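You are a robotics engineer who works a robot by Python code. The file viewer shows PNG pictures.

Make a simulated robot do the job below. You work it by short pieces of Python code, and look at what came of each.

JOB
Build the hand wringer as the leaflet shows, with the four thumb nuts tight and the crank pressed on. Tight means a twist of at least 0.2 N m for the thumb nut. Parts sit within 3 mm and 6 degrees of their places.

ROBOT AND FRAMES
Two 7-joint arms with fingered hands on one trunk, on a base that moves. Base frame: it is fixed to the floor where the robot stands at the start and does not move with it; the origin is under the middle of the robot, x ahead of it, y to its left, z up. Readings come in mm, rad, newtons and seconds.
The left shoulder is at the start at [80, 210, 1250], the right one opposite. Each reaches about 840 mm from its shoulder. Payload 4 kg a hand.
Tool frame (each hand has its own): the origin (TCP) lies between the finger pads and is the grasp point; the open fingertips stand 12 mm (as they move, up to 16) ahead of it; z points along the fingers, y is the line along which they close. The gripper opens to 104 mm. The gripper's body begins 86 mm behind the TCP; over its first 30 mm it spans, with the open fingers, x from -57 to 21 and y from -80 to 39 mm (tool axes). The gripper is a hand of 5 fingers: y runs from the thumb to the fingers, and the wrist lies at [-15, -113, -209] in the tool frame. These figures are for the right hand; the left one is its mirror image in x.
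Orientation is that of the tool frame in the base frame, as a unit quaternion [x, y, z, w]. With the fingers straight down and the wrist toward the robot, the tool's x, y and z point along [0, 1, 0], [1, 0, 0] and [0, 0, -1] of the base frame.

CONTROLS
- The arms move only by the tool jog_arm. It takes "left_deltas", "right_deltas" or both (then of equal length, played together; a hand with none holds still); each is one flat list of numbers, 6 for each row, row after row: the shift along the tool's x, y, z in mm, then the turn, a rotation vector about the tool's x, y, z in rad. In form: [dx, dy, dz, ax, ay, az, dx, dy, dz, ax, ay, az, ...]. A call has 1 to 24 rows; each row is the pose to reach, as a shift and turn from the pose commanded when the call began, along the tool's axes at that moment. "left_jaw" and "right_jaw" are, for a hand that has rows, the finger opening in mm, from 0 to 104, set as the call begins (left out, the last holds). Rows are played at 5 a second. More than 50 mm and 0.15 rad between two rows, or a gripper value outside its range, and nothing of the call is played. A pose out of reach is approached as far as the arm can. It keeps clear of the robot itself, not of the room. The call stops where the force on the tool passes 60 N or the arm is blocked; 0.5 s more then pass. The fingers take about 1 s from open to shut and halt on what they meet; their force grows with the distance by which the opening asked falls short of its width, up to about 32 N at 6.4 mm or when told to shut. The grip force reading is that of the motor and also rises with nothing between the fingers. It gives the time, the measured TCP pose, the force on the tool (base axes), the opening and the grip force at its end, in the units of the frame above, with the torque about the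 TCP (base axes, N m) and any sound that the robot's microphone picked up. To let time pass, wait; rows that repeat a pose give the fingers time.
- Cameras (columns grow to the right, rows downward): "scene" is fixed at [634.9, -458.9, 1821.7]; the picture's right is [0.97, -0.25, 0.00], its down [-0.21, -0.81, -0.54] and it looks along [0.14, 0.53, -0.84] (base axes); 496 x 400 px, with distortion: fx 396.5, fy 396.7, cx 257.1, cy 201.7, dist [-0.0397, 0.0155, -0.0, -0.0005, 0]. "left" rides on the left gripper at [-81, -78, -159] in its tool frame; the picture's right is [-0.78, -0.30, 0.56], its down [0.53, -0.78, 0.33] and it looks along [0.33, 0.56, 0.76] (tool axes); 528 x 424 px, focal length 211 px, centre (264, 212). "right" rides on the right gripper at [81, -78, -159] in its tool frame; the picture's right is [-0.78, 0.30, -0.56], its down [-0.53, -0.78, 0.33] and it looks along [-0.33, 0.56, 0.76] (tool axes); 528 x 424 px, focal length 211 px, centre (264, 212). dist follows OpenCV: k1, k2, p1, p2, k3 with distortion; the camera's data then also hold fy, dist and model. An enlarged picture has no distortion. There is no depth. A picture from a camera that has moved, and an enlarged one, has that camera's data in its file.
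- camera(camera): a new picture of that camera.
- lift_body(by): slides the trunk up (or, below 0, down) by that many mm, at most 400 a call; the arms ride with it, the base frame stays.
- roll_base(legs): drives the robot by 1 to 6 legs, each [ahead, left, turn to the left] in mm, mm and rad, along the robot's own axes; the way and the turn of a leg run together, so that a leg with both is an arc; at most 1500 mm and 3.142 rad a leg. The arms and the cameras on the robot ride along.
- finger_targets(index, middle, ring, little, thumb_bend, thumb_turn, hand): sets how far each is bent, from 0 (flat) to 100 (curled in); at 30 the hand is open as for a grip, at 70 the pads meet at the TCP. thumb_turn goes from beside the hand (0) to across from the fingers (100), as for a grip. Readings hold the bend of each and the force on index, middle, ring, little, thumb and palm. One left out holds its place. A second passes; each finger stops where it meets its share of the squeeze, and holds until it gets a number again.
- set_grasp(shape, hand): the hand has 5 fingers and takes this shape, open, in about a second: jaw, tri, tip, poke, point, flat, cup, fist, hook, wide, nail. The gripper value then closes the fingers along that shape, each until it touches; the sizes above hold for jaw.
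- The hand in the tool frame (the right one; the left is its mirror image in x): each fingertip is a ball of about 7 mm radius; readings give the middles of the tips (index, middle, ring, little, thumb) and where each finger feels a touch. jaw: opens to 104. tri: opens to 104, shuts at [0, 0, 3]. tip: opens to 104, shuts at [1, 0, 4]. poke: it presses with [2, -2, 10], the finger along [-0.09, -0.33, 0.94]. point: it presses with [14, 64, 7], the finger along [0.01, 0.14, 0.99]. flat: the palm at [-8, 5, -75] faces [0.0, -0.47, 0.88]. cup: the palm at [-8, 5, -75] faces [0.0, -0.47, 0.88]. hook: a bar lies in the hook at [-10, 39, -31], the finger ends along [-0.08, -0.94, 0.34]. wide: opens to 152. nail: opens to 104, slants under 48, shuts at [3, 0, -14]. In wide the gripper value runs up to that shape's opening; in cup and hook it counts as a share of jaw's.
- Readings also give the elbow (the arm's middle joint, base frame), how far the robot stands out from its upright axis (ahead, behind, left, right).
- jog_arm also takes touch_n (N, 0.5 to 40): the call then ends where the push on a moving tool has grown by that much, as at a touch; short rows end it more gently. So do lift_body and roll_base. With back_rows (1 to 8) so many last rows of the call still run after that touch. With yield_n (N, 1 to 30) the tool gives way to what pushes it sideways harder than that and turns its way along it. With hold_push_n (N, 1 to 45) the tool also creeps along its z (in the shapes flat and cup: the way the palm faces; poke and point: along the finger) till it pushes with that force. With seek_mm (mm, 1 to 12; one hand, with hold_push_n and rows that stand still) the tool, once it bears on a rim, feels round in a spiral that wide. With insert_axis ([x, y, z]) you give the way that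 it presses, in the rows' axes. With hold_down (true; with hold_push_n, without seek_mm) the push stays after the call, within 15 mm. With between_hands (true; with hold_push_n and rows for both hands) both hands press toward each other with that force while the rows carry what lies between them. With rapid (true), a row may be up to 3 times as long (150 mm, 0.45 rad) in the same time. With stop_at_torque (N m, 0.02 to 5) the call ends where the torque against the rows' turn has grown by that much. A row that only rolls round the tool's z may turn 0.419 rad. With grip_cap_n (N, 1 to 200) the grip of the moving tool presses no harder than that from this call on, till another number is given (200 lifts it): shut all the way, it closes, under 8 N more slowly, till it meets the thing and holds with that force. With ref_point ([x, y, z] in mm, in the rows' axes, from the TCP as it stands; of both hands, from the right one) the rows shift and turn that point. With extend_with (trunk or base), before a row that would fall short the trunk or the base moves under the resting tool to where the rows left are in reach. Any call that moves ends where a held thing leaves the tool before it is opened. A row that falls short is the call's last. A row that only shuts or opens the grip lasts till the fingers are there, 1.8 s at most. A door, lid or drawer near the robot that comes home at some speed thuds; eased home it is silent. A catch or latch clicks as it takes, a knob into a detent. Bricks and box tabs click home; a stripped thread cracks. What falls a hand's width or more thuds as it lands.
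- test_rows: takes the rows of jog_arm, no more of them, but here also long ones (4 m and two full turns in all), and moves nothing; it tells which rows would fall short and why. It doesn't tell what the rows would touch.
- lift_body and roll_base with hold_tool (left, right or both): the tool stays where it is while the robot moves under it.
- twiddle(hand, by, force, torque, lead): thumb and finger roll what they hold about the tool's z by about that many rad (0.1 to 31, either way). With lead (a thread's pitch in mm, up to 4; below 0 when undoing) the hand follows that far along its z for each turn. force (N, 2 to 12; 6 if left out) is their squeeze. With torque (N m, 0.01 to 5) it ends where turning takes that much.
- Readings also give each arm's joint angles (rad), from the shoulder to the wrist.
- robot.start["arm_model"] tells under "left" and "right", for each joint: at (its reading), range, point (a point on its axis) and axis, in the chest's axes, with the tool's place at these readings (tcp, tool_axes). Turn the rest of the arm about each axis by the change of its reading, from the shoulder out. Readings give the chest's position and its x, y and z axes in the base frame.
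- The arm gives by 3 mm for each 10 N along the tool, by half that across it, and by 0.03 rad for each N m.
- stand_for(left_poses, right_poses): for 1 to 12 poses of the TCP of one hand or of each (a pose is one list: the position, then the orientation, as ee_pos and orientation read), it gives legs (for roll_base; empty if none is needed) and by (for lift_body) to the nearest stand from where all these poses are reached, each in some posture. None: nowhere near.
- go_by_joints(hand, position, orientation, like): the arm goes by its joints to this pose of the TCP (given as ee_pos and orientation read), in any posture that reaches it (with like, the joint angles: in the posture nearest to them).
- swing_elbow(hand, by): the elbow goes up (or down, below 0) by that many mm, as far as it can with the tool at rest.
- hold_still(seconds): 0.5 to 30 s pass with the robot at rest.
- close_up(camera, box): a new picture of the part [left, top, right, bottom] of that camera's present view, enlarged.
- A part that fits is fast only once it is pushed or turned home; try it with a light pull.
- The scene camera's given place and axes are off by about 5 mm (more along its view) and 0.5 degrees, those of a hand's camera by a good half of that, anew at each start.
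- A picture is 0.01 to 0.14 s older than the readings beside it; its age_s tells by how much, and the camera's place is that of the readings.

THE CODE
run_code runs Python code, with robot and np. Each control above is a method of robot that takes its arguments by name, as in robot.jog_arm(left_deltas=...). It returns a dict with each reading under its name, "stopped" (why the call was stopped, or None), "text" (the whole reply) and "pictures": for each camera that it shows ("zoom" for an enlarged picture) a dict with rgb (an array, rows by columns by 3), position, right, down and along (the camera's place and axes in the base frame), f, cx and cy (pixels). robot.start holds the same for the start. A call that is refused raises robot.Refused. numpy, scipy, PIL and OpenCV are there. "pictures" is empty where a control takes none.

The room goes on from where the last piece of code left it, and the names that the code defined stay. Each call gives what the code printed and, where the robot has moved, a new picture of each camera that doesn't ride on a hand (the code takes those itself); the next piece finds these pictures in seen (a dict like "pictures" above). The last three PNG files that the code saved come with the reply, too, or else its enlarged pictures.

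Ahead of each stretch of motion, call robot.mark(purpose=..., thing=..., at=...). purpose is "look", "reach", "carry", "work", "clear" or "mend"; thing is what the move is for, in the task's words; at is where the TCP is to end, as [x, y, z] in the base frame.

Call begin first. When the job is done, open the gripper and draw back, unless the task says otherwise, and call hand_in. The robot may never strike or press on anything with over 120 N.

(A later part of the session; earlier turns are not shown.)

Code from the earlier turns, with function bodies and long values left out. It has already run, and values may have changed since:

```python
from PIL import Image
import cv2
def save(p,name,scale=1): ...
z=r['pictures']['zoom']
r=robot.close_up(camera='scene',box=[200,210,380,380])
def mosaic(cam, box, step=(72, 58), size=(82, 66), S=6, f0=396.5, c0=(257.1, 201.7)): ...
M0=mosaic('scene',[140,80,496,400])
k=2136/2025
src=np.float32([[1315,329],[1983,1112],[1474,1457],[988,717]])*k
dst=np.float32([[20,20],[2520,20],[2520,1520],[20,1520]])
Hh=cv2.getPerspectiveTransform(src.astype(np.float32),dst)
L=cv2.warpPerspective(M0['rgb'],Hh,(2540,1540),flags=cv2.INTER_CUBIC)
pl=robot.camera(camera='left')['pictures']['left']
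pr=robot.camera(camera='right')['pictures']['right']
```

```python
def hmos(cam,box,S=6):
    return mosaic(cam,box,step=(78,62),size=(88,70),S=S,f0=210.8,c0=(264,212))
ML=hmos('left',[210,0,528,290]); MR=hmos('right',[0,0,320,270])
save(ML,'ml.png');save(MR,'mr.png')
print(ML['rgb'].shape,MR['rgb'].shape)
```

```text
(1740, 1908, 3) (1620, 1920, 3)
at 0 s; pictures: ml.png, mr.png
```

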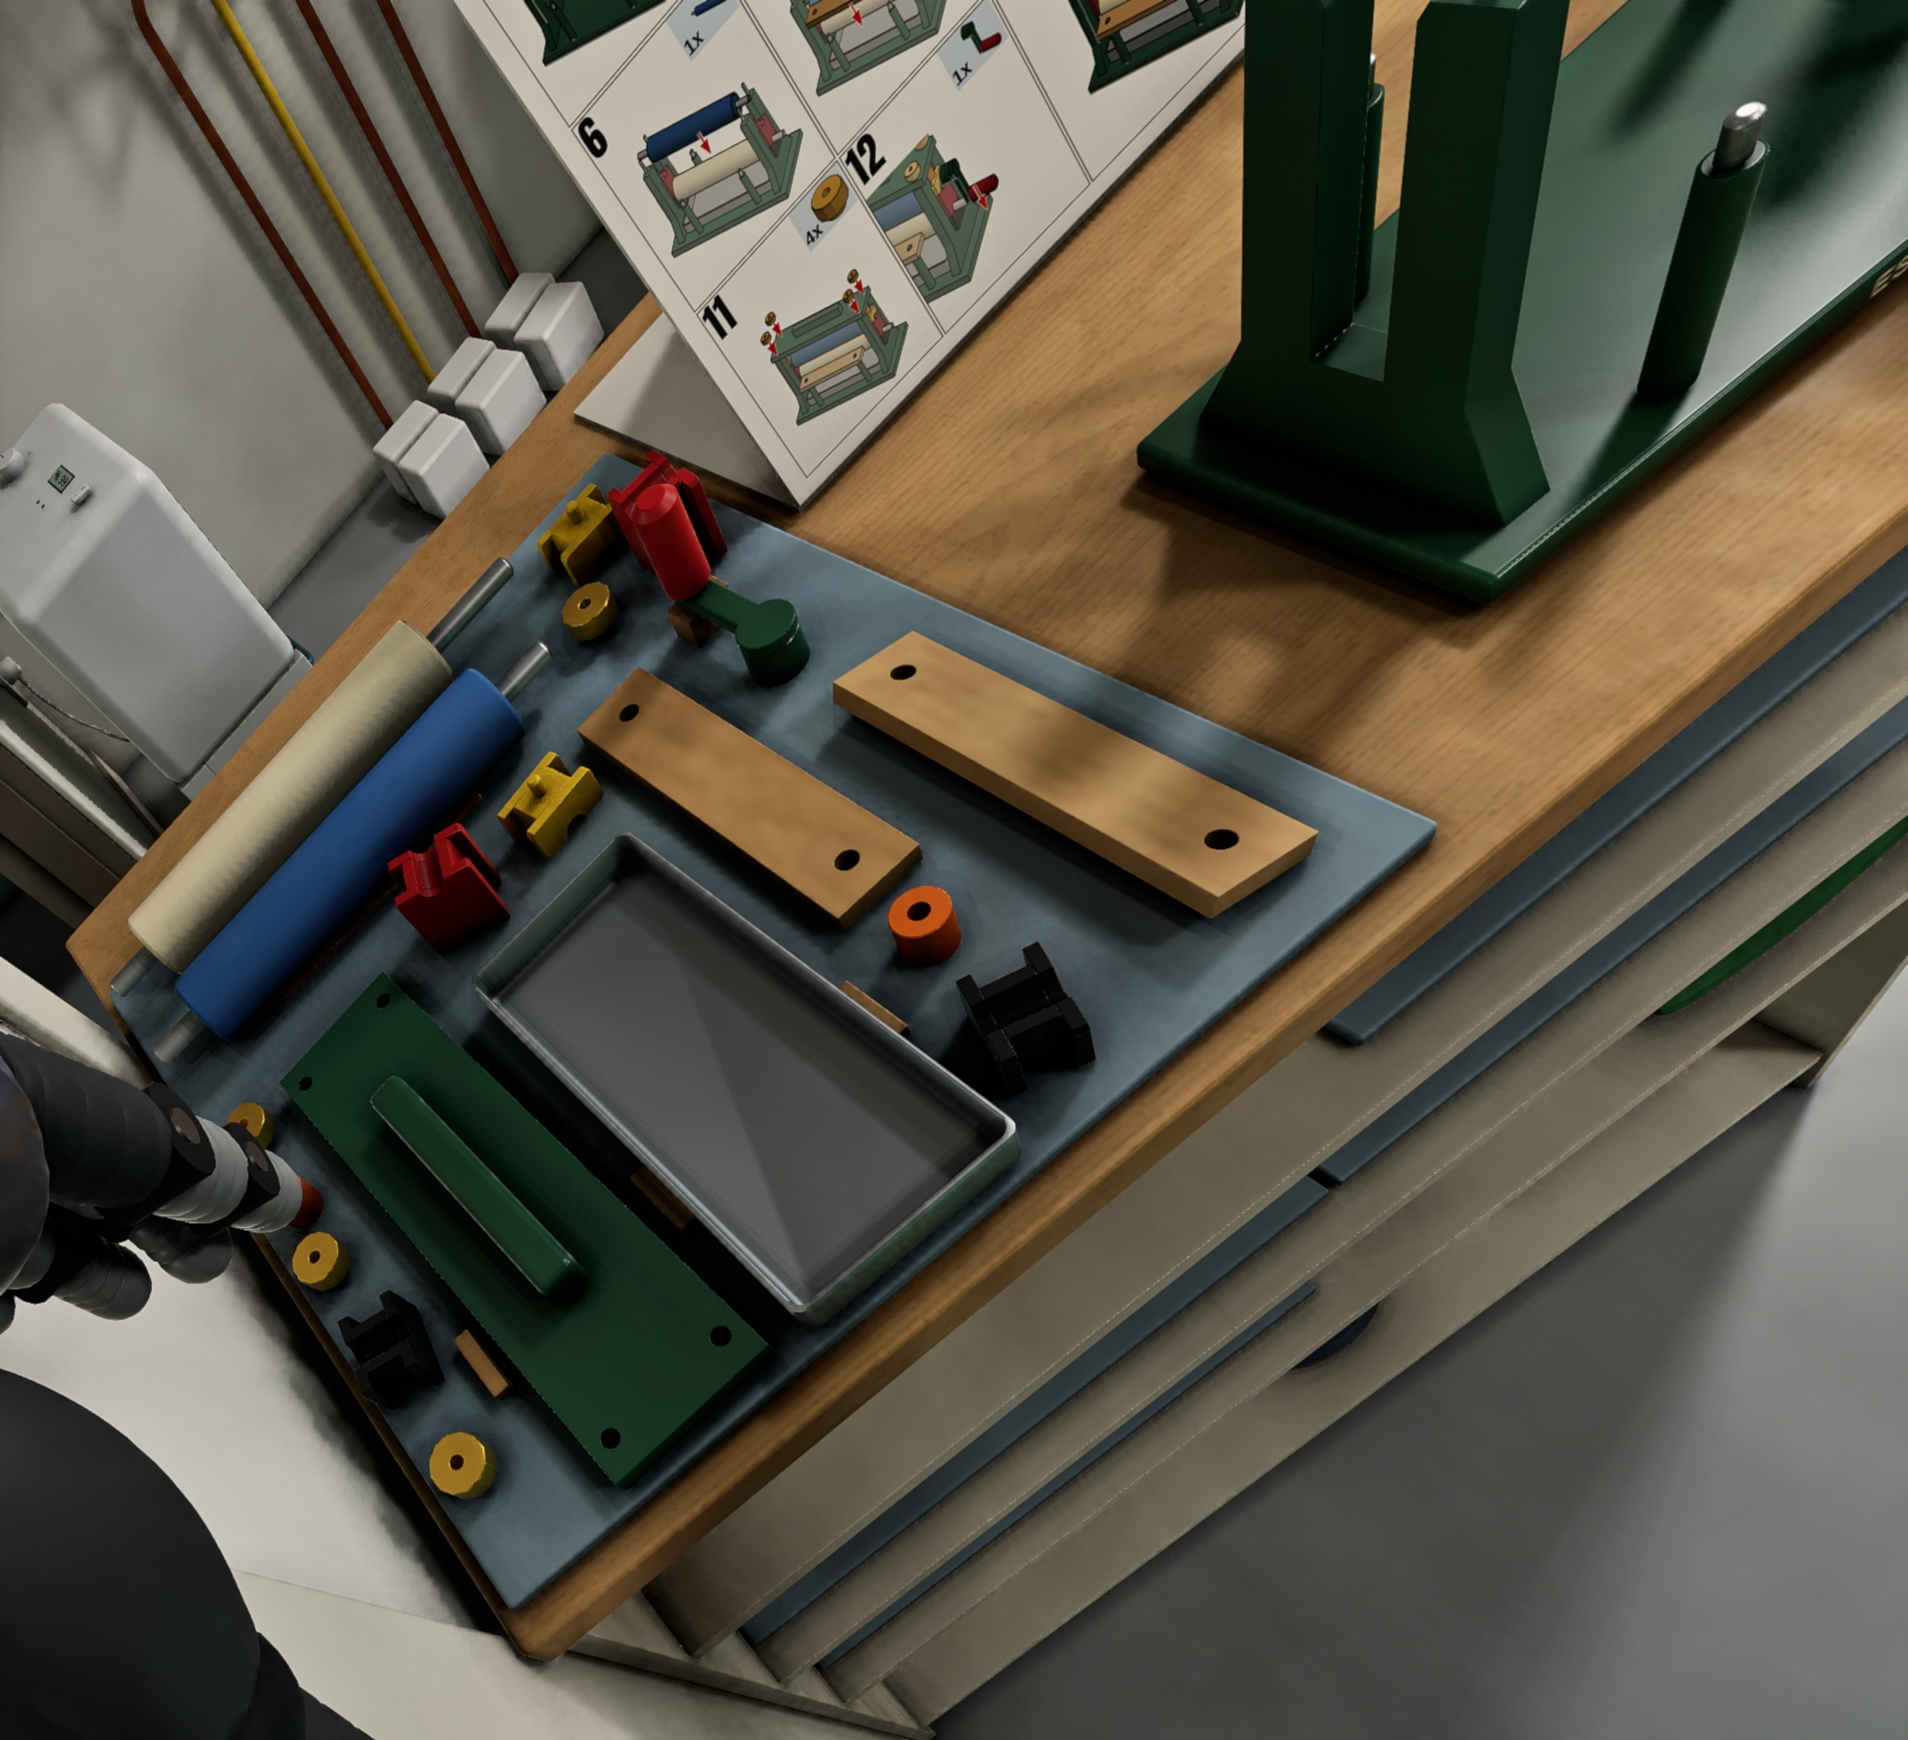

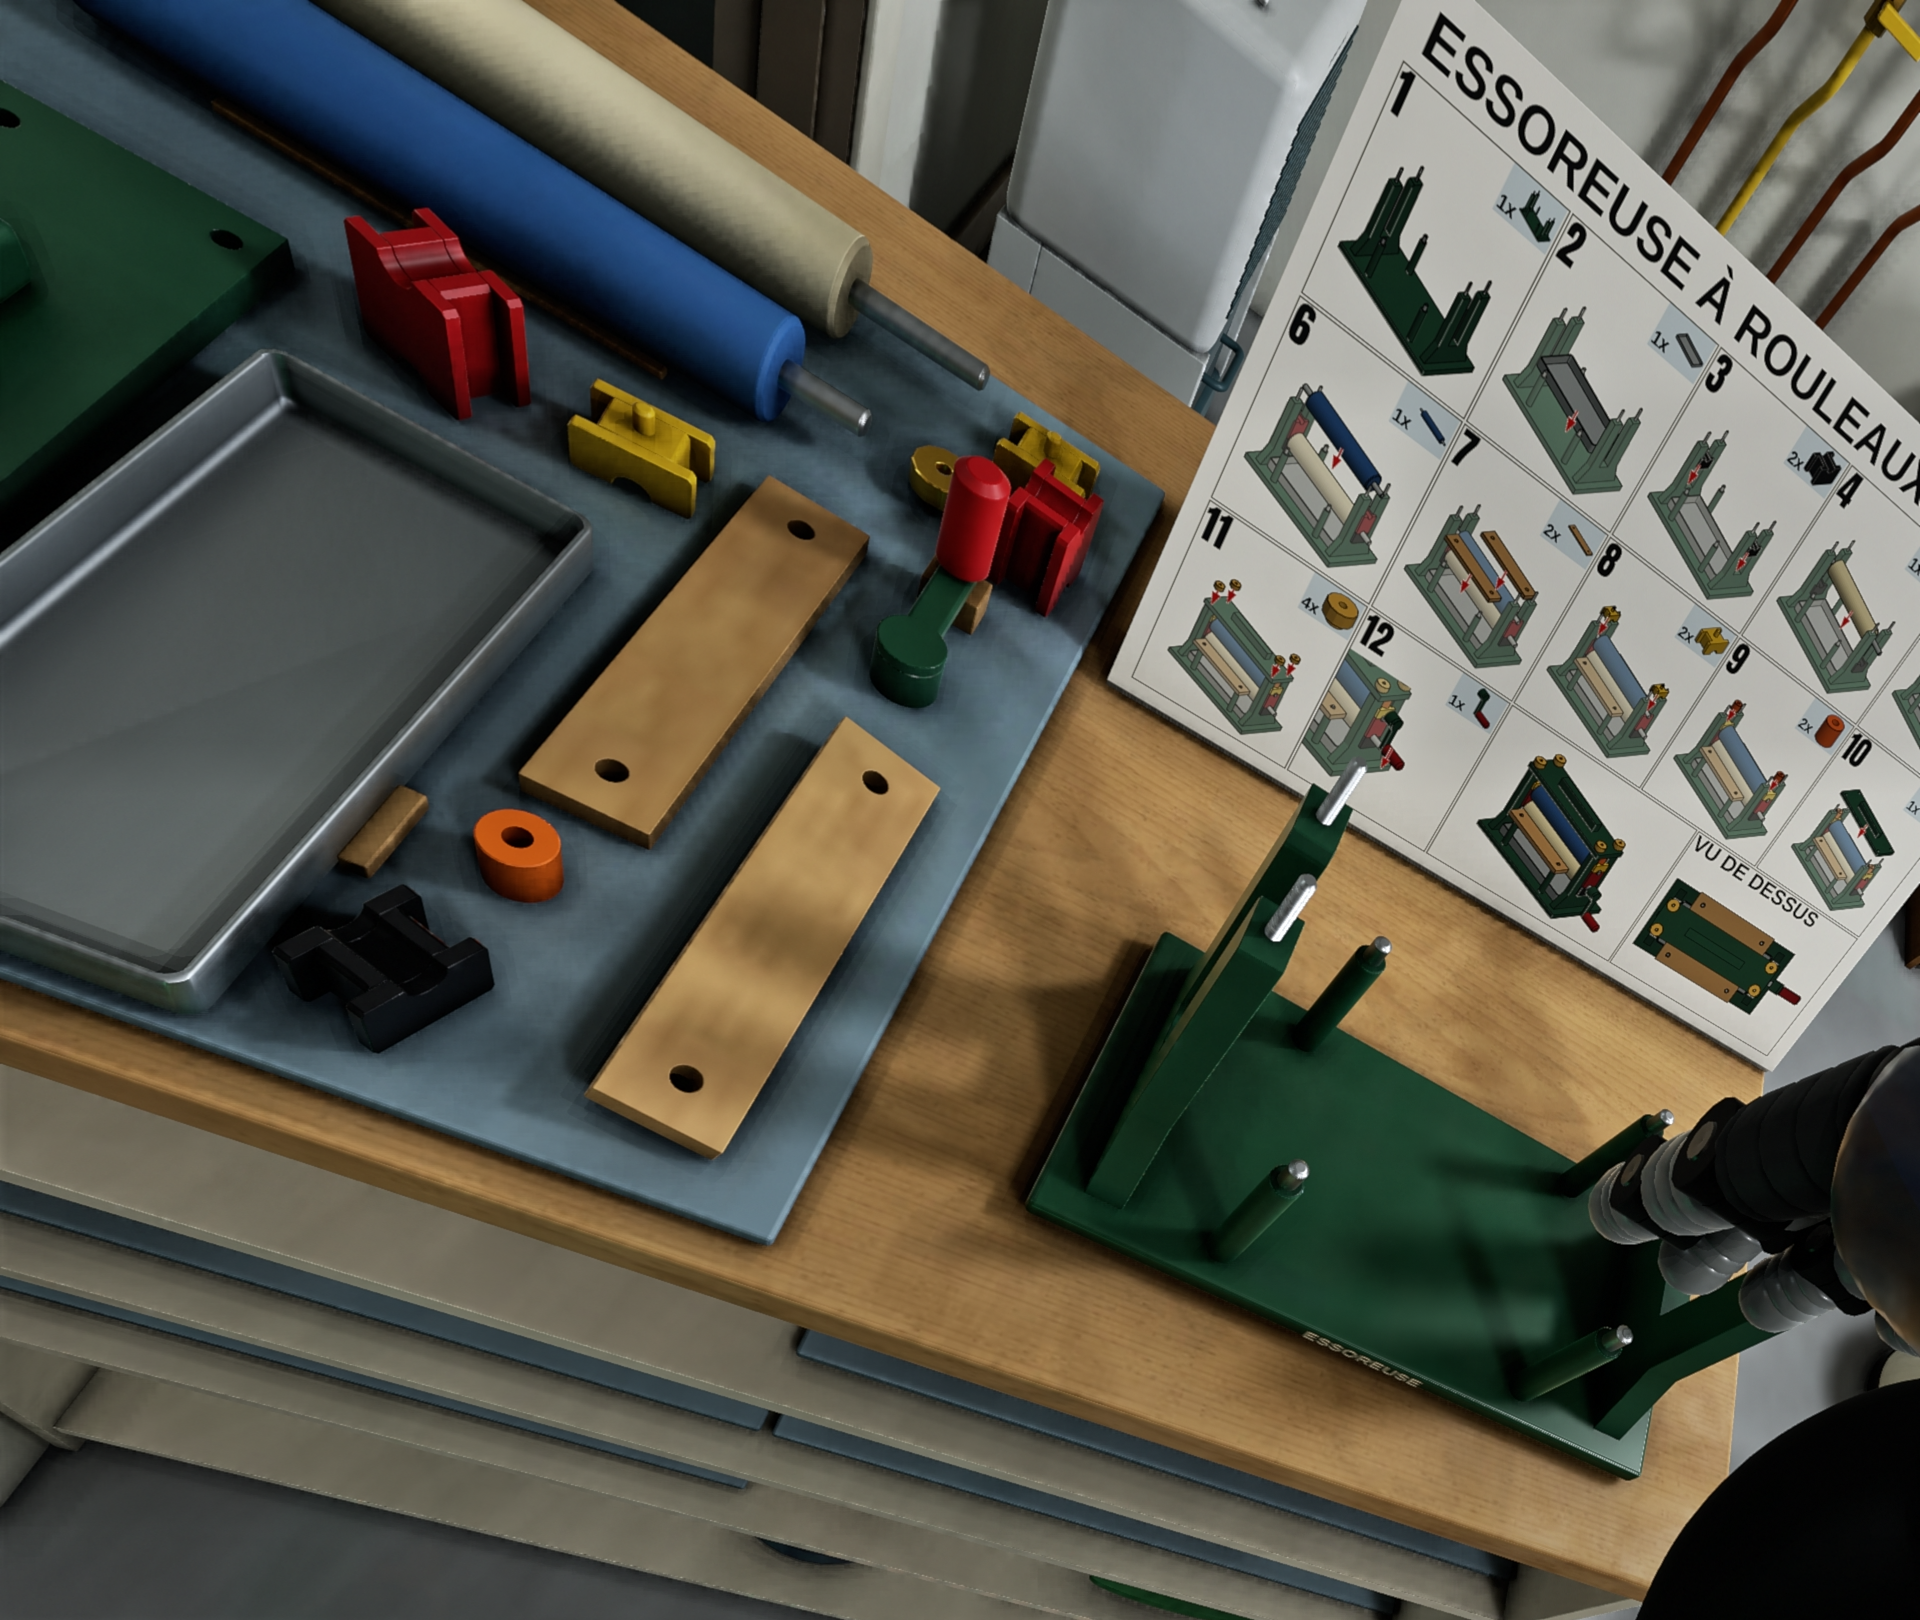

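View /workdir/runs/start0/ml.png

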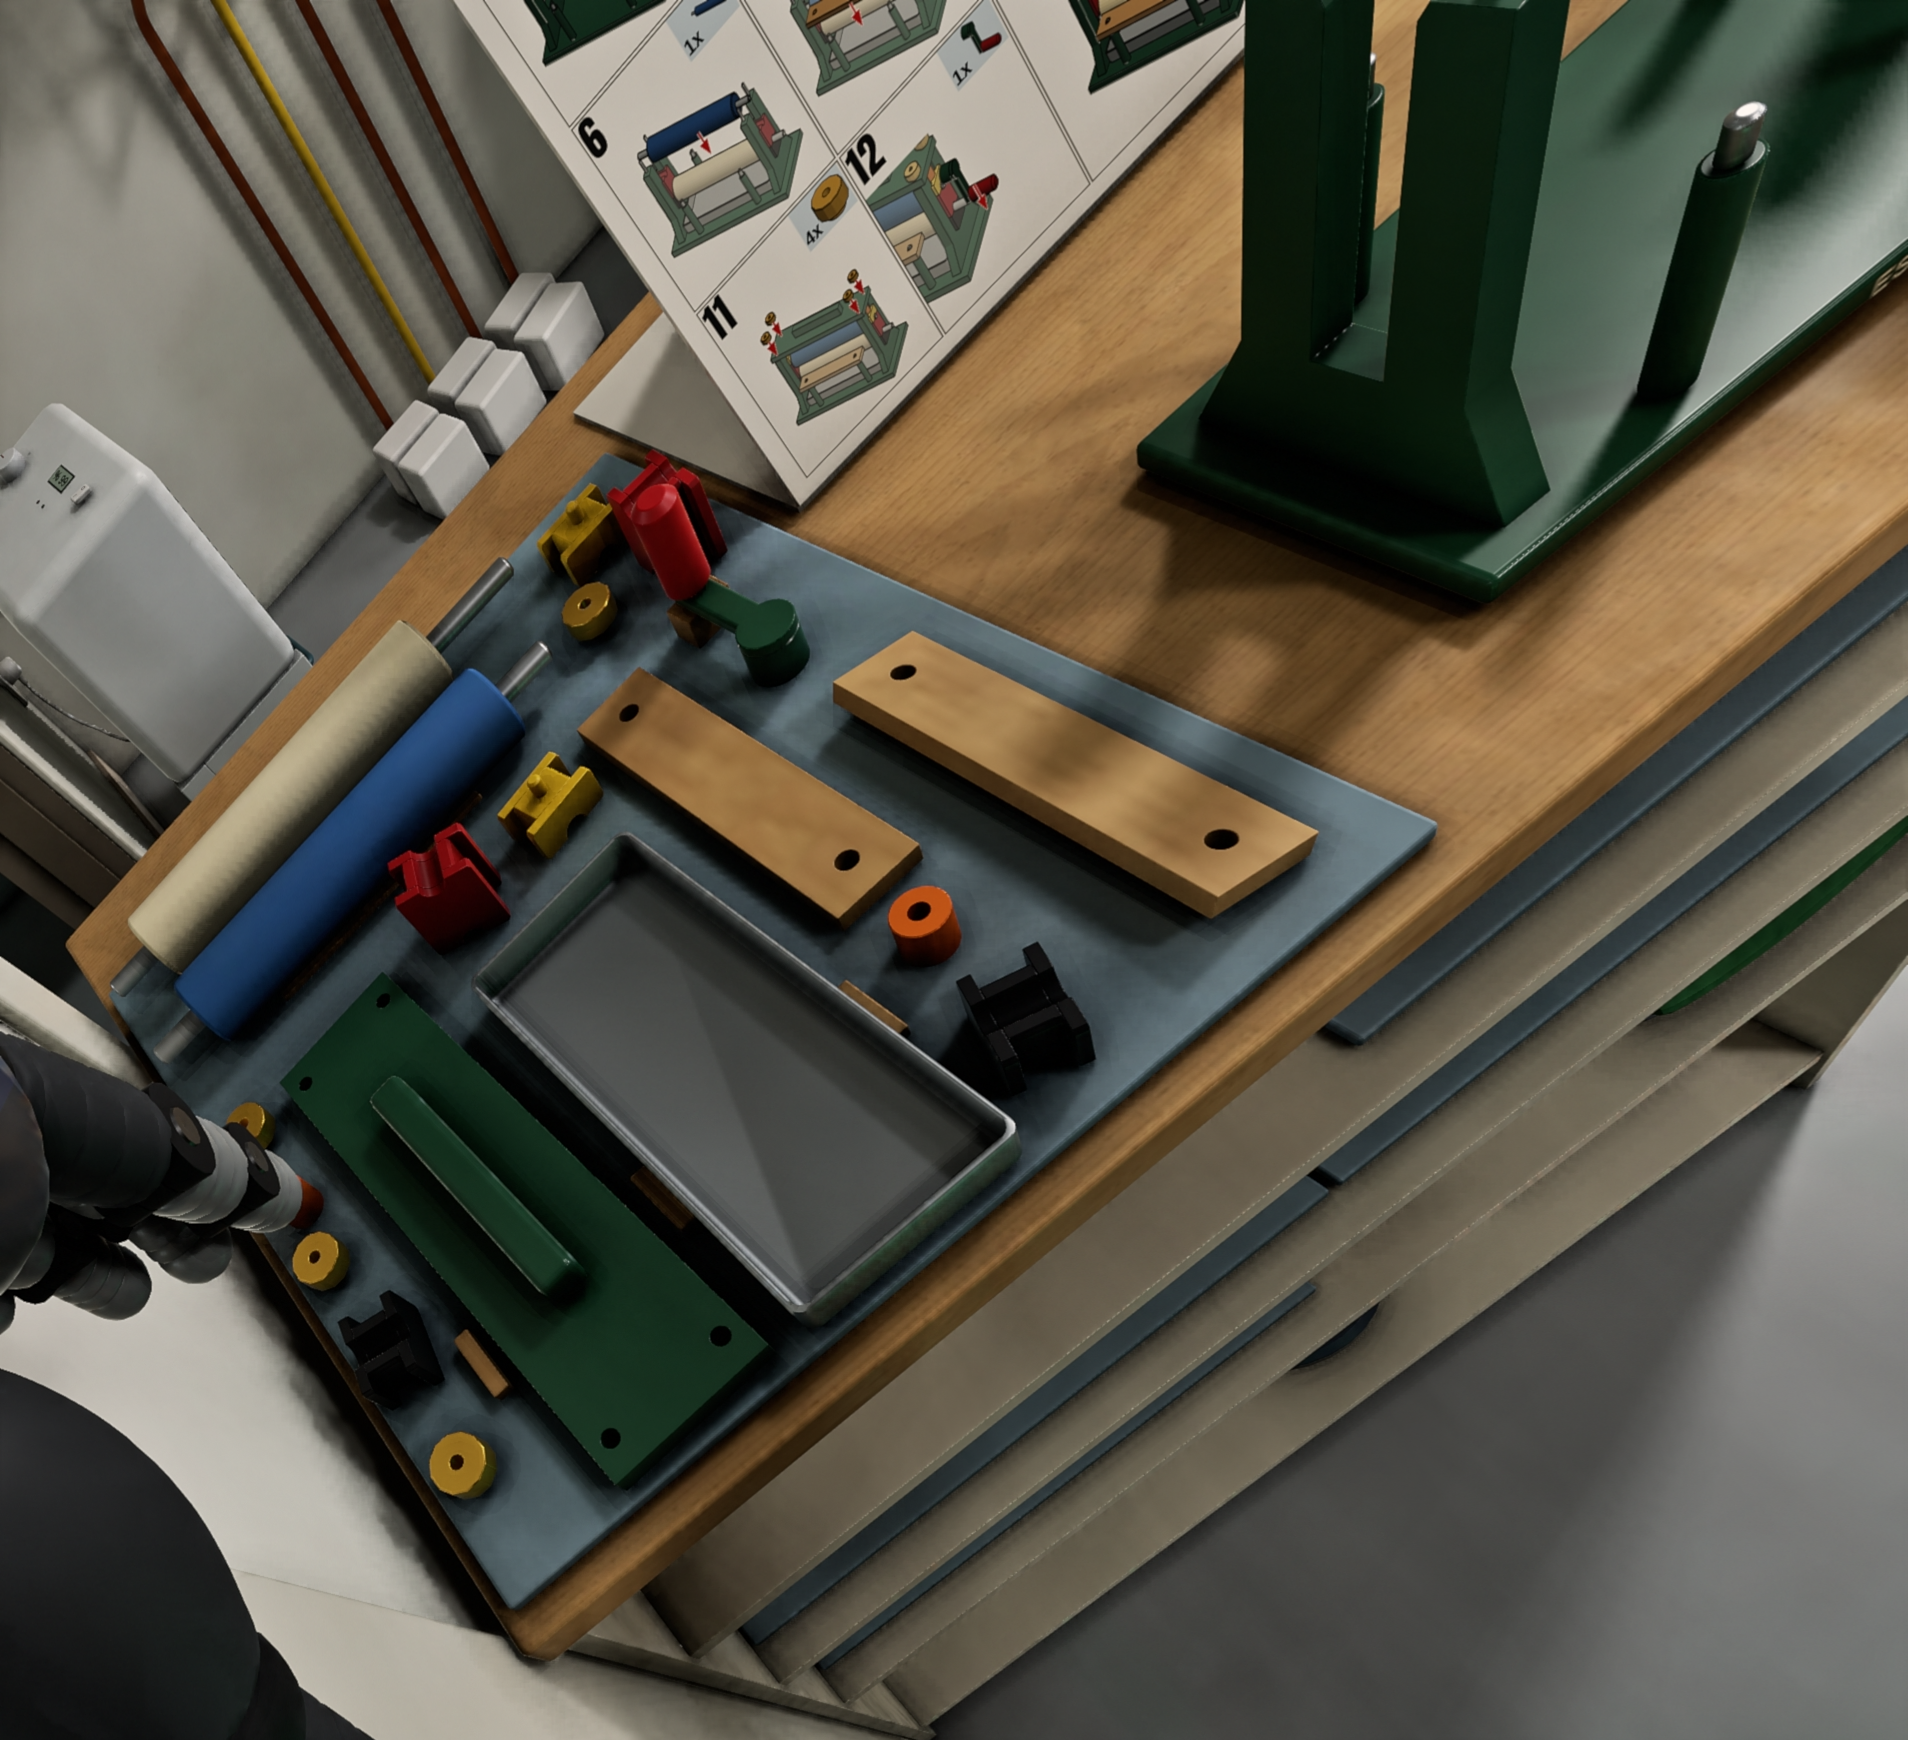

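View /workdir/runs/start0/mr.png

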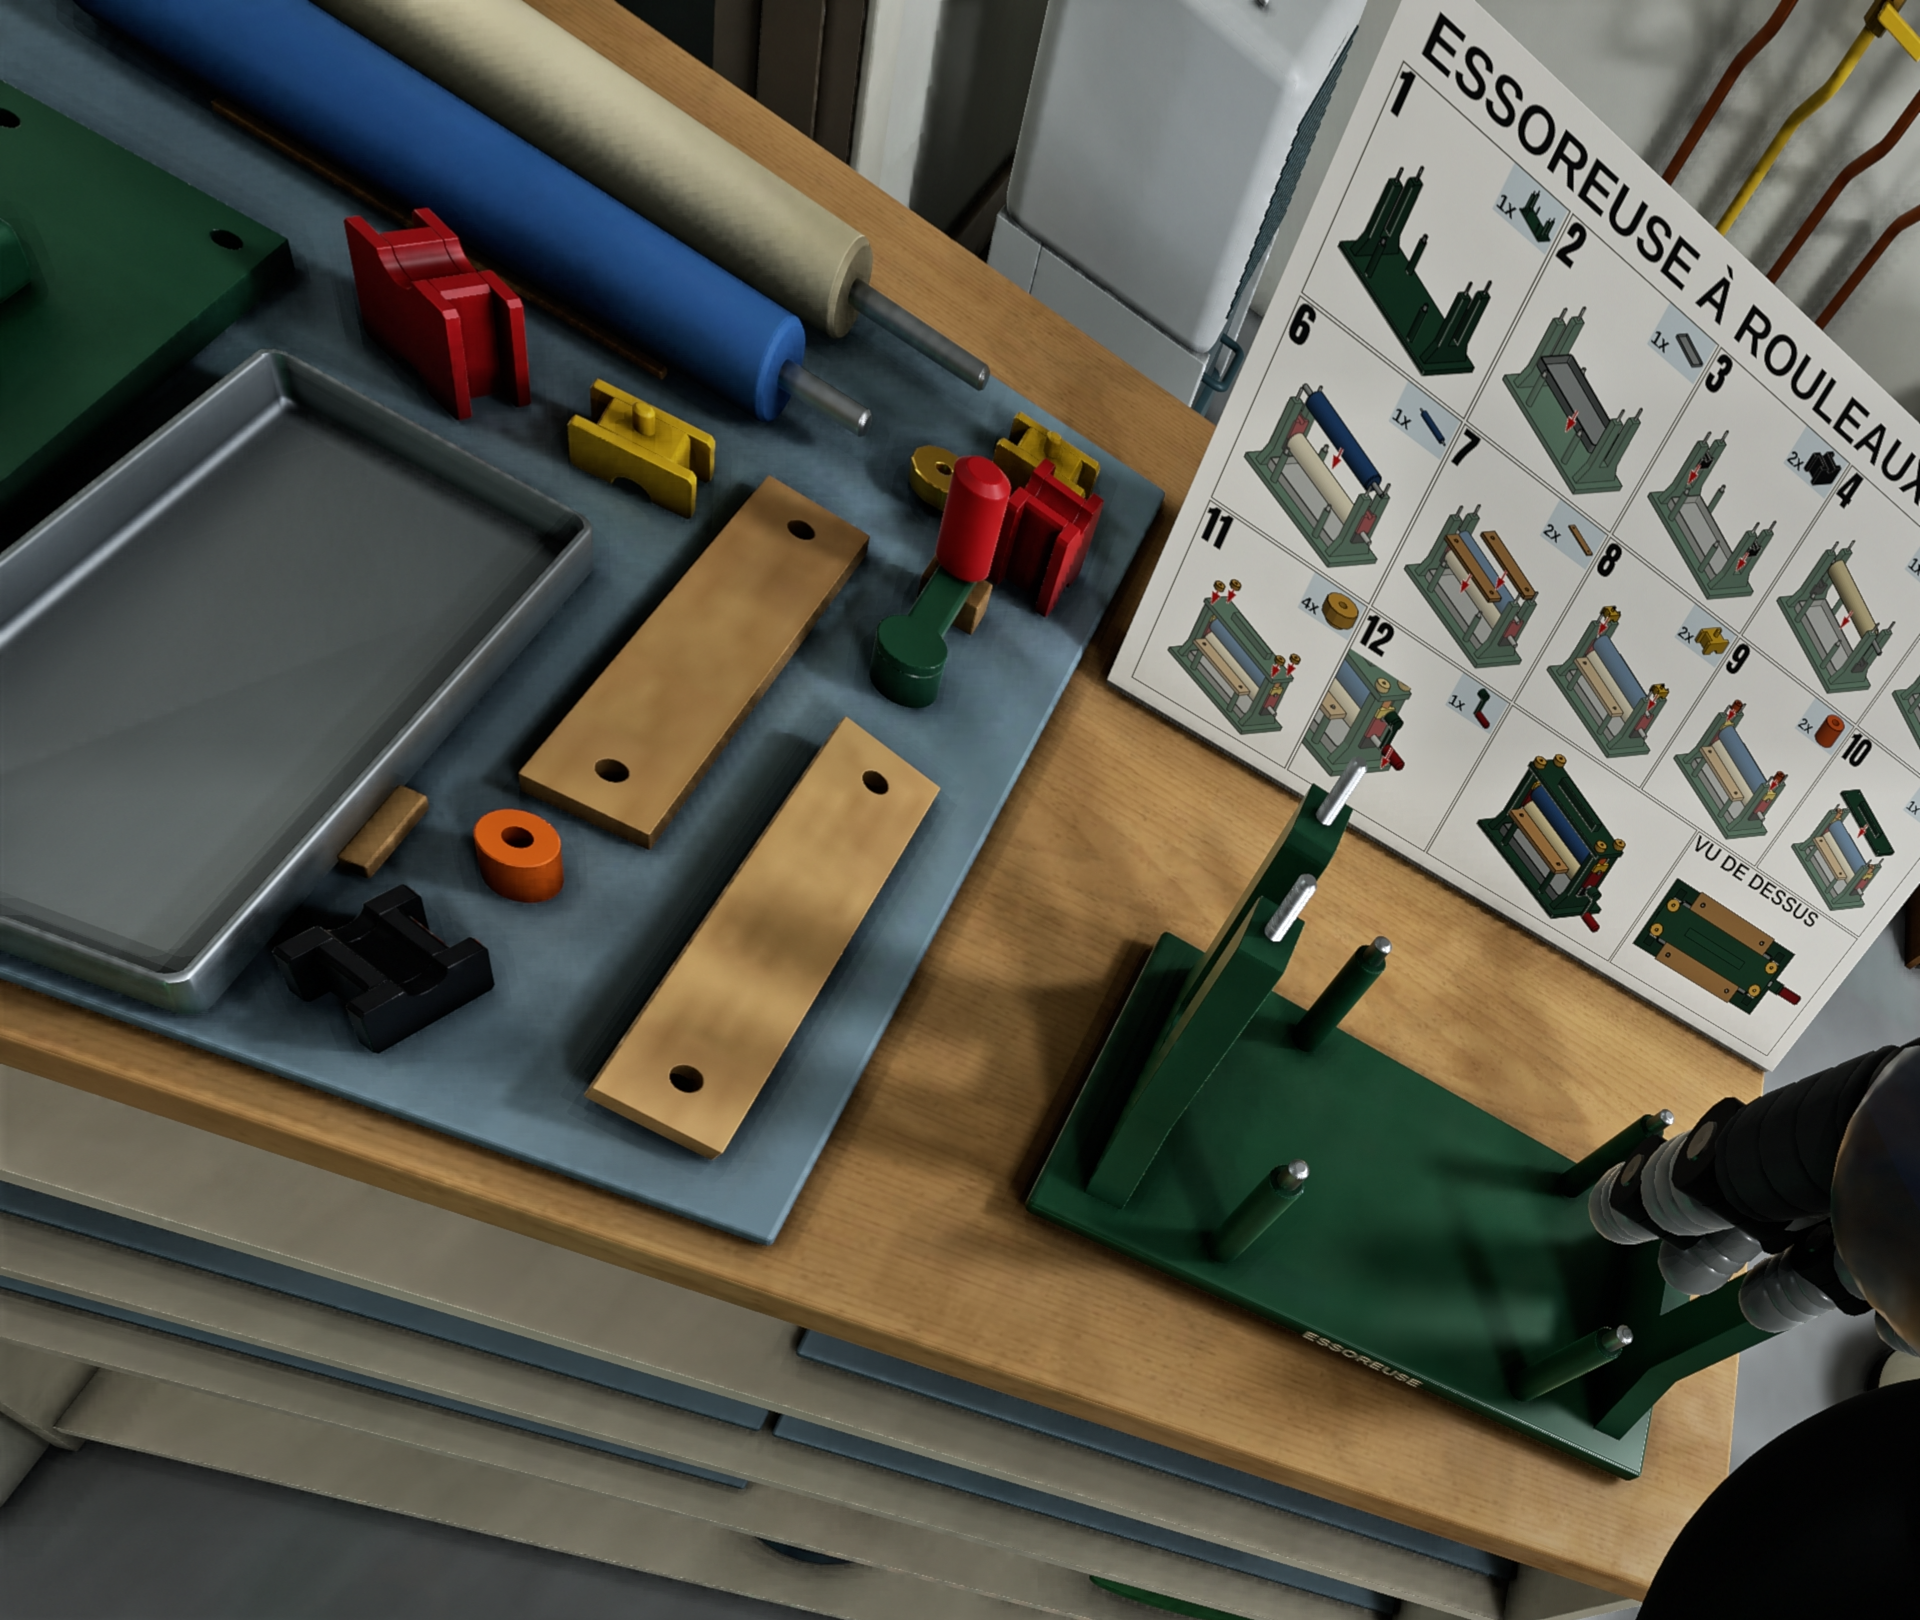

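```python
from scipy.spatial.transform import Rotation as Rot
from scipy.optimize import least_squares
np.set_printoptions(precision=1,suppress=True,linewidth=160)
def Rcam(p):
    R=np.array([p['right'],p['down'],p['along']]).T
    u,s,vt=np.linalg.svd(R); return u@vt
CAL={'scene':np.zeros(6),'left':np.zeros(6),'right':np.zeros(6)}
def pose(p,cal=None):
    c=(CAL if cal is None else cal)[p['cam']]
    R=Rcam(p); return np.array(p['position'])+R@c[:3], R@Rot.from_rotvec(c[3:]).as_matrix()
def proj(p,X,cal=None):
    C,R=pose(p,cal); q=(np.asarray(X,float)-C)@R
    return np.stack([p['cx']+p['f']*q[...,0]/q[...,2],p['cy']+p['f']*q[...,1]/q[...,2]],-1)
def ray(p,uv):
    C,R=pose(p); d=R@np.array([(uv[0]-p['cx'])/p['f'],(uv[1]-p['cy'])/p['f'],1]); return C,d/np.linalg.norm(d)
def onz(p,uv,z):
    C,d=ray(p,uv); return C+d*(z-C[2])/d[2]
def tri(obs):
    A=np.zeros((3,3));b=np.zeros(3)
    for p,uv in obs:
        C,d=ray(p,uv);P=np.eye(3)-np.outer(d,d);A+=P;b+=P@C
    return np.linalg.solve(A,b)
M0['cam']='scene';ML['cam']='left';MR['cam']='right'
def dark(p,uv,r=16):
    x,y=int(round(uv[0])),int(round(uv[1]))
    x0,y0=max(x-r,0),max(y-r,0)
    g=p['rgb'][y0:y+r+1,x0:x+r+1].astype(float).sum(2)
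    lo=np.percentile(g,5);hi=np.percentile(g,70)
    m=(g<(lo+hi)/2).astype(np.uint8)
    n,lab=cv2.connectedComponents(m); l=lab[y-y0,x-x0]
    if l==0: return np.array(uv,float)
    yy,xx=np.nonzero(lab==l); return np.array([xx.mean()+x0,yy.mean()+y0])
S=lambda x,y:(M0,np.array([x,y])*k); Lc=lambda x,y:(ML,np.array([x,y],float)); Rc=lambda x,y:(MR,np.array([x,y],float))
OBS={
'hA0':[S(407,820),Lc(1221,839),Rc(686,1079)],'hA1':[S(688,711),Lc(903,672),Rc(875,782)],
'hB0':[S(548,645),Lc(847,860),Rc(612,770)],'hB1':[S(810,546),Lc(628,712),Rc(800,529)],
'hO1':[S(456,658),Lc(918,911),Rc(517,837)],
'hT1':[S(636,331),Lc(383,1000),Rc(226,238)],'hT2':[S(591,267),Lc(306,1084)],'hT3':[S(219,495),Lc(720,1336)],'hT4':[S(181,423),Lc(611,1438)],
'nN1':[S(206,331),Lc(457,1462)],'nN2':[S(418,259),Lc(314,1257)],'nN4':[S(957,533),Lc(586,604),Rc(941,467)],
'mat0':[S(373,938),Lc(1436,828),Rc(771,1243)],
'lf0':[S(988,717),Lc(808,478),Rc(1133,678)],'lf1':[S(1315,329),Rc(1405,62)],'lf2':[S(1474,1457),Rc(1766,1055)],
'pFL':[S(609,1066),Lc(1749,110),Rc(1298,1168)],'pBL':[S(862,970),Rc(1382,944)],'pFR':[S(751,1400),Rc(1623,1334)],'pBR':[S(1022,1288),Rc(1665,1117)],
'sFL':[S(626,823),Rc(1306,880)],'sBL':[S(757,777),Rc(1359,768)],
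'cA1':[S(358,798),Lc(1216,897),Rc(585,1094)],'cA2':[S(388,866),Lc(1319,832),Rc(722,1153)],'cA3':[S(707,664),Lc(833,683),Rc(847,717)],'cA4':[S(737,733),Lc(912,631),Rc(940,788)],
'cB1':[S(502,627),Lc(841,919),Rc(519,773)],'cB2':[S(532,687),Lc(920,847),Rc(651,835)],'cB3':[S(825,509),Lc(579,730),Rc(769,476)],'cB4':[S(857,565),Lc(639,668),Rc(869,537)],
}
for n in OBS:
    if n[0]=='h': OBS[n]=[(p,dark(p,uv,26 if p is not M0 else 16)) for p,uv in OBS[n]]
def BA(OBS,extra=None):
    names=list(OBS);X0=np.array([tri(OBS[n]) for n in names])
    cams=['scene','left','right']
    sig={'scene':np.array([4,4,7,.007,.007,.007]),'left':np.array([2,2,3,.004,.004,.004]),'right':np.array([2,2,3,.004,.004,.004])}
    def f(v):
        cal={c:v[6*i:6*i+6]*sig[c] for i,c in enumerate(cams)};X=v[18:].reshape(-1,3)
        res=[v[:18]]
        for n,x in zip(names,X):
            for p,uv in OBS[n]: res.append((proj(p,x,cal)-uv)/(0.8 if n[0]=='h' else 1.5))
        if extra: res.append(extra(dict(zip(names,X))))
        return np.concatenate(res)
    s=least_squares(f,np.r_[np.zeros(18),X0.ravel()],loss='soft_l1')
    for i,c in enumerate(cams): CAL[c]=s.x[6*i:6*i+6]*sig[c]
    print('prior',s.x[:18].reshape(3,6))
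    return dict(zip(names,s.x[18:].reshape(-1,3)))
def ex(X):
    r=[]
    for g in (['hA0','hA1','cA1','cA2','cA3','cA4'],['hB0','hB1','cB1','cB2','cB3','cB4'],['pFL','pBL','pFR','pBR'],['sFL','sBL'],['lf0','lf2'],['nN1','nN2','nN4'],['hT1','hT2','hT3','hT4']):
        z=np.array([X[n][2] for n in g]); r+=list((z-z.mean())/1.0)
    return np.array(r)
PT=BA(OBS,ex)
for n in PT: print(n,PT[n],[np.round(np.linalg.norm(proj(p,PT[n])-uv),1) for p,uv in OBS[n]])
```

```text
prior [[-0.1 -0.3 -0.5  1.1 -0.5  0.1]
 [ 1.4  0.4 -0.2  0.3  0.2  0.5]
 [ 0.1 -1.5 -0.   0.5  0.7  0. ]]
hA0 [645.2 101.1 886.4] [np.float64(0.8), np.float64(0.3), np.float64(0.4)]
hA1 [792.1 128.1 885.5] [np.float64(0.5), np.float64(0.5), np.float64(0.2)]
hB0 [734.3 188.  880. ] [np.float64(0.5), np.float64(0.2), np.float64(0.2)]
hB1 [881.2 215.5 879.7] [np.float64(0.5), np.float64(0.7), np.float64(0.5)]
hO1 [685.8 183.8 892.3] [np.float64(0.4), np.float64(0.1), np.float64(0.2)]
hT1 [826.  379.7 884.7] [np.float64(1.9), np.float64(9.0), np.float64(1.4)]
hT2 [814.5 437.  882.5] [np.float64(0.3), np.float64(0.2)]
hT3 [585.1 324.7 882.8] [np.float64(0.2), np.float64(0.1)]
hT4 [572.2 378.9 882.8] [np.float64(0.2), np.float64(0.1)]
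nN1 [594.6 438.7 886.1] [np.float64(0.8), np.float64(0.5)]
nN2 [719.9 464.7 885.8] [np.float64(0.8), np.float64(0.5)]
nN4 [955.8 200.6 886. ] [np.float64(0.9), np.float64(0.7), np.float64(1.1)]
mat0 [617.2  52.5 866.7] [np.float64(1.1), np.float64(0.1), np.float64(1.0)]
lf0 [937.7  92.  873.2] [np.float64(5.2), np.float64(0.7), np.float64(2.2)]
lf1 [1066.7  116.6 1099.4] [np.float64(0.0), np.float64(0.0)]
lf2 [1015.5 -299.8  873.2] [np.float64(0.2), np.float64(0.3)]
pFL [703.3 -79.6 959.8] [np.float64(0.5), np.float64(0.8), np.float64(3.8)]
pBL [818.2 -62.7 958.2] [np.float64(0.5), np.float64(0.5)]
pFR [ 723.9 -226.4  958.6] [np.float64(0.0), np.float64(0.1)]
pBR [ 838.3 -210.6  958.2] [np.float64(0.3), np.float64(0.6)]
sFL [ 726.2  -24.5 1058.7] [np.float64(1.0), np.float64(0.8)]
sBL [ 781.   -17.9 1058.3] [np.float64(2.1), np.float64(1.7)]
cA1 [623.6 117.5 888.1] [np.float64(1.6), np.float64(10.4), np.float64(3.2)]
cA2 [630.8  79.6 882.3] [np.float64(2.6), np.float64(2.2), np.float64(2.0)]
cA3 [807.5 149.8 889.2] [np.float64(1.4), np.float64(0.6), np.float64(0.5)]
cA4 [812.6 112.8 880.2] [np.float64(0.5), np.float64(1.4), np.float64(1.3)]
cB1 [713.1 204.1 879.8] [np.float64(1.6), np.float64(2.8), np.float64(1.0)]
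cB2 [720.6 165.4 879.2] [np.float64(0.5), np.float64(2.7), np.float64(1.8)]
cB3 [895.1 237.7 879.1] [np.float64(0.7), np.float64(0.9), np.float64(0.3)]
cB4 [901.7 199.2 879. ] [np.float64(2.2), np.float64(1.6), np.float64(0.6)]
at 0 s; pictures: none, as the robot has not moved
```

```python
del OBS['cA1']; OBS['hT1']=[OBS['hT1'][0],OBS['hT1'][2]]; del OBS['lf0']
def ex(X):
    r=[]
    for g in (['hB0','hB1','cB1','cB2','cB3','cB4'],['pFL','pBL','pFR','pBR'],['sFL','sBL'],['nN1','nN2','nN4']):
        z=np.array([X[n][2] for n in g]); r+=list((z-z.mean())/0.7)
    return np.array(r)
PT=BA(OBS,ex)
for n in PT: print(n,PT[n],np.array([np.linalg.norm(proj(p,PT[n])-uv) for p,uv in OBS[n]]))
from PIL import ImageDraw
def ortho(p,c,z,half=(50,50),s=5,ang=0,grid=10,gain=1.0,marks=()):
    # picture up = direction ang (from +x), picture left = +90deg
    u=np.array([np.cos(ang),np.sin(ang),0]);v=np.array([-np.sin(ang),np.cos(ang),0])
    H=int(2*half[0]*s);W=int(2*half[1]*s)
    a=half[0]-np.arange(H)/s;b=half[1]-np.arange(W)/s
    X=np.array([c[0],c[1],z])+a[:,None,None]*u+b[None,:,None]*v
    uv=proj(p,X).astype(np.float32)
    im=cv2.remap(p['rgb'],uv[...,0],uv[...,1],cv2.INTER_CUBIC)
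    if gain!=1: im=(255*(im/255.)**(1/gain)).astype(np.uint8)
    im=Image.fromarray(im);d=ImageDraw.Draw(im,'RGBA')
    if grid:
        for g in np.arange(-(half[0]//grid)*grid,half[0]+.1,grid):
            d.line([(0,(half[0]-g)*s),(W,(half[0]-g)*s)],fill=(0,255,255,130 if g==0 else 45));d.text((2,(half[0]-g)*s),str(int(g)),fill=(255,255,0,255))
        for g in np.arange(-(half[1]//grid)*grid,half[1]+.1,grid):
            d.line([((half[1]-g)*s,0),((half[1]-g)*s,H)],fill=(0,255,255,130 if g==0 else 45));d.text(((half[1]-g)*s+1,0),str(int(g)),fill=(255,255,0,255))
    for m in marks:
        q=np.array([m[0]-c[0],m[1]-c[1],0]);x=(half[1]-q@v)*s;y=(half[0]-q@u)*s
        d.ellipse([x-2,y-2,x+2,y+2],fill=(255,0,255,255))
    return np.array(im)
def crop(p,X,r=100,out=400,gain=1.0,pts=(),lines=()):
    u,v=proj(p,X) if len(X)==3 else X
    s=out/(2*r);M=np.array([[s,0,out/2-s*u],[0,s,out/2-s*v]])
    im=cv2.warpAffine(p['rgb'],M,(out,out),flags=cv2.INTER_CUBIC)
    if gain!=1: im=(255*(im/255.)**(1/gain)).astype(np.uint8)
    im=np.ascontiguousarray(im)
    T=lambda x:tuple(int(round(t*16)) for t in M@np.r_[proj(p,x),1])
    for x in pts: cv2.circle(im,T(x),2*16,(255,0,255),-1,cv2.LINE_AA,4)
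    for l in lines:
        for a,b in zip(l[:-1],l[1:]): cv2.line(im,T(a),T(b),(0,255,255),1,cv2.LINE_AA,4)
    return im
def sheet(ims,name,cols=3):
    h=max(i.shape[0] for i in ims);w=max(i.shape[1] for i in ims)
    rows=(len(ims)+cols-1)//cols;o=np.zeros((rows*h,min(cols,len(ims))*w,3),np.uint8)
    for j,i in enumerate(ims): o[j//cols*h:j//cols*h+i.shape[0],j%cols*w:j%cols*w+i.shape[1]]=i
    Image.fromarray(o).save(name)
Image.fromarray(ortho(M0,(770,270),880,half=(290,270),s=2.4,grid=50,gain=1.3)).save('a.png')
sheet([crop(p,X,r,500,1.6) for X,r in (((690,100,880),170),((900,150,890),150)) for p in (M0,ML,MR)],'b.png')
```

```text
prior [[-0.5 -0.1 -0.5  1.3 -0.2 -0. ]
 [ 1.   0.6  0.2  0.1 -0.   0.7]
 [ 0.4 -1.7 -0.1  0.6  0.2 -0.1]]
hA0 [646.4 102.5 884.4] [0.5 0.4 0.2]
hA1 [793.8 129.7 883.6] [0.4 0.3 0.3]
hB0 [735.8 189.9 878.1] [0.2 0.3 0.2]
hB1 [883.2 217.5 877.9] [0.3 0.3 0.2]
hO1 [687.1 185.5 890.5] [0.3 0.2 0.2]
hT1 [829.6 385.3 880.1] [0.3 0.1]
hT2 [816.6 439.6 880.5] [0.1 0.1]
hT3 [586.5 326.9 880.6] [0.1 0.1]
hT4 [573.6 381.3 880.4] [0.2 0.1]
nN1 [596.1 441.2 884.1] [0.7 0.5]
nN2 [721.7 467.3 884. ] [0.8 0.6]
nN4 [958.1 202.6 884.1] [0.8 1.3 1.5]
mat0 [618.5  53.7 864.4] [1.6 0.2 1.8]
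lf1 [1068.5  117.9 1099. ] [0. 0.]
lf2 [1017.6 -299.4  871.7] [0.1 0.2]
pFL [704.6 -78.5 957.9] [0.5 0.5 1.7]
pBL [819.4 -62.1 957.5] [0.5 0.5]
pFR [ 724.9 -226.1  957.8] [0.2 0.3]
pBR [ 839.5 -210.2  957.5] [0.3 0.6]
sFL [ 727.1  -24.  1058.4] [1.2 1. ]
sBL [ 781.9  -17.3 1058.1] [1.8 1.6]
cA2 [632.3  80.9 878.7] [4.2 0.3 1. ]
cA3 [808.9 151.4 887.9] [1.  0.8 0.5]
cA4 [814.8 114.4 877.5] [0.9 0.3 0.8]
cB1 [714.6 206.  877.9] [1.5 3.1 0.6]
cB2 [722.  167.  877.5] [0.2 3.  1.3]
cB3 [897.  239.7 877.5] [1.2 1.4 0.6]
cB4 [903.7 201.1 877.3] [2.2 1.2 0.4]
at 0 s; pictures: a.png, b.png
```

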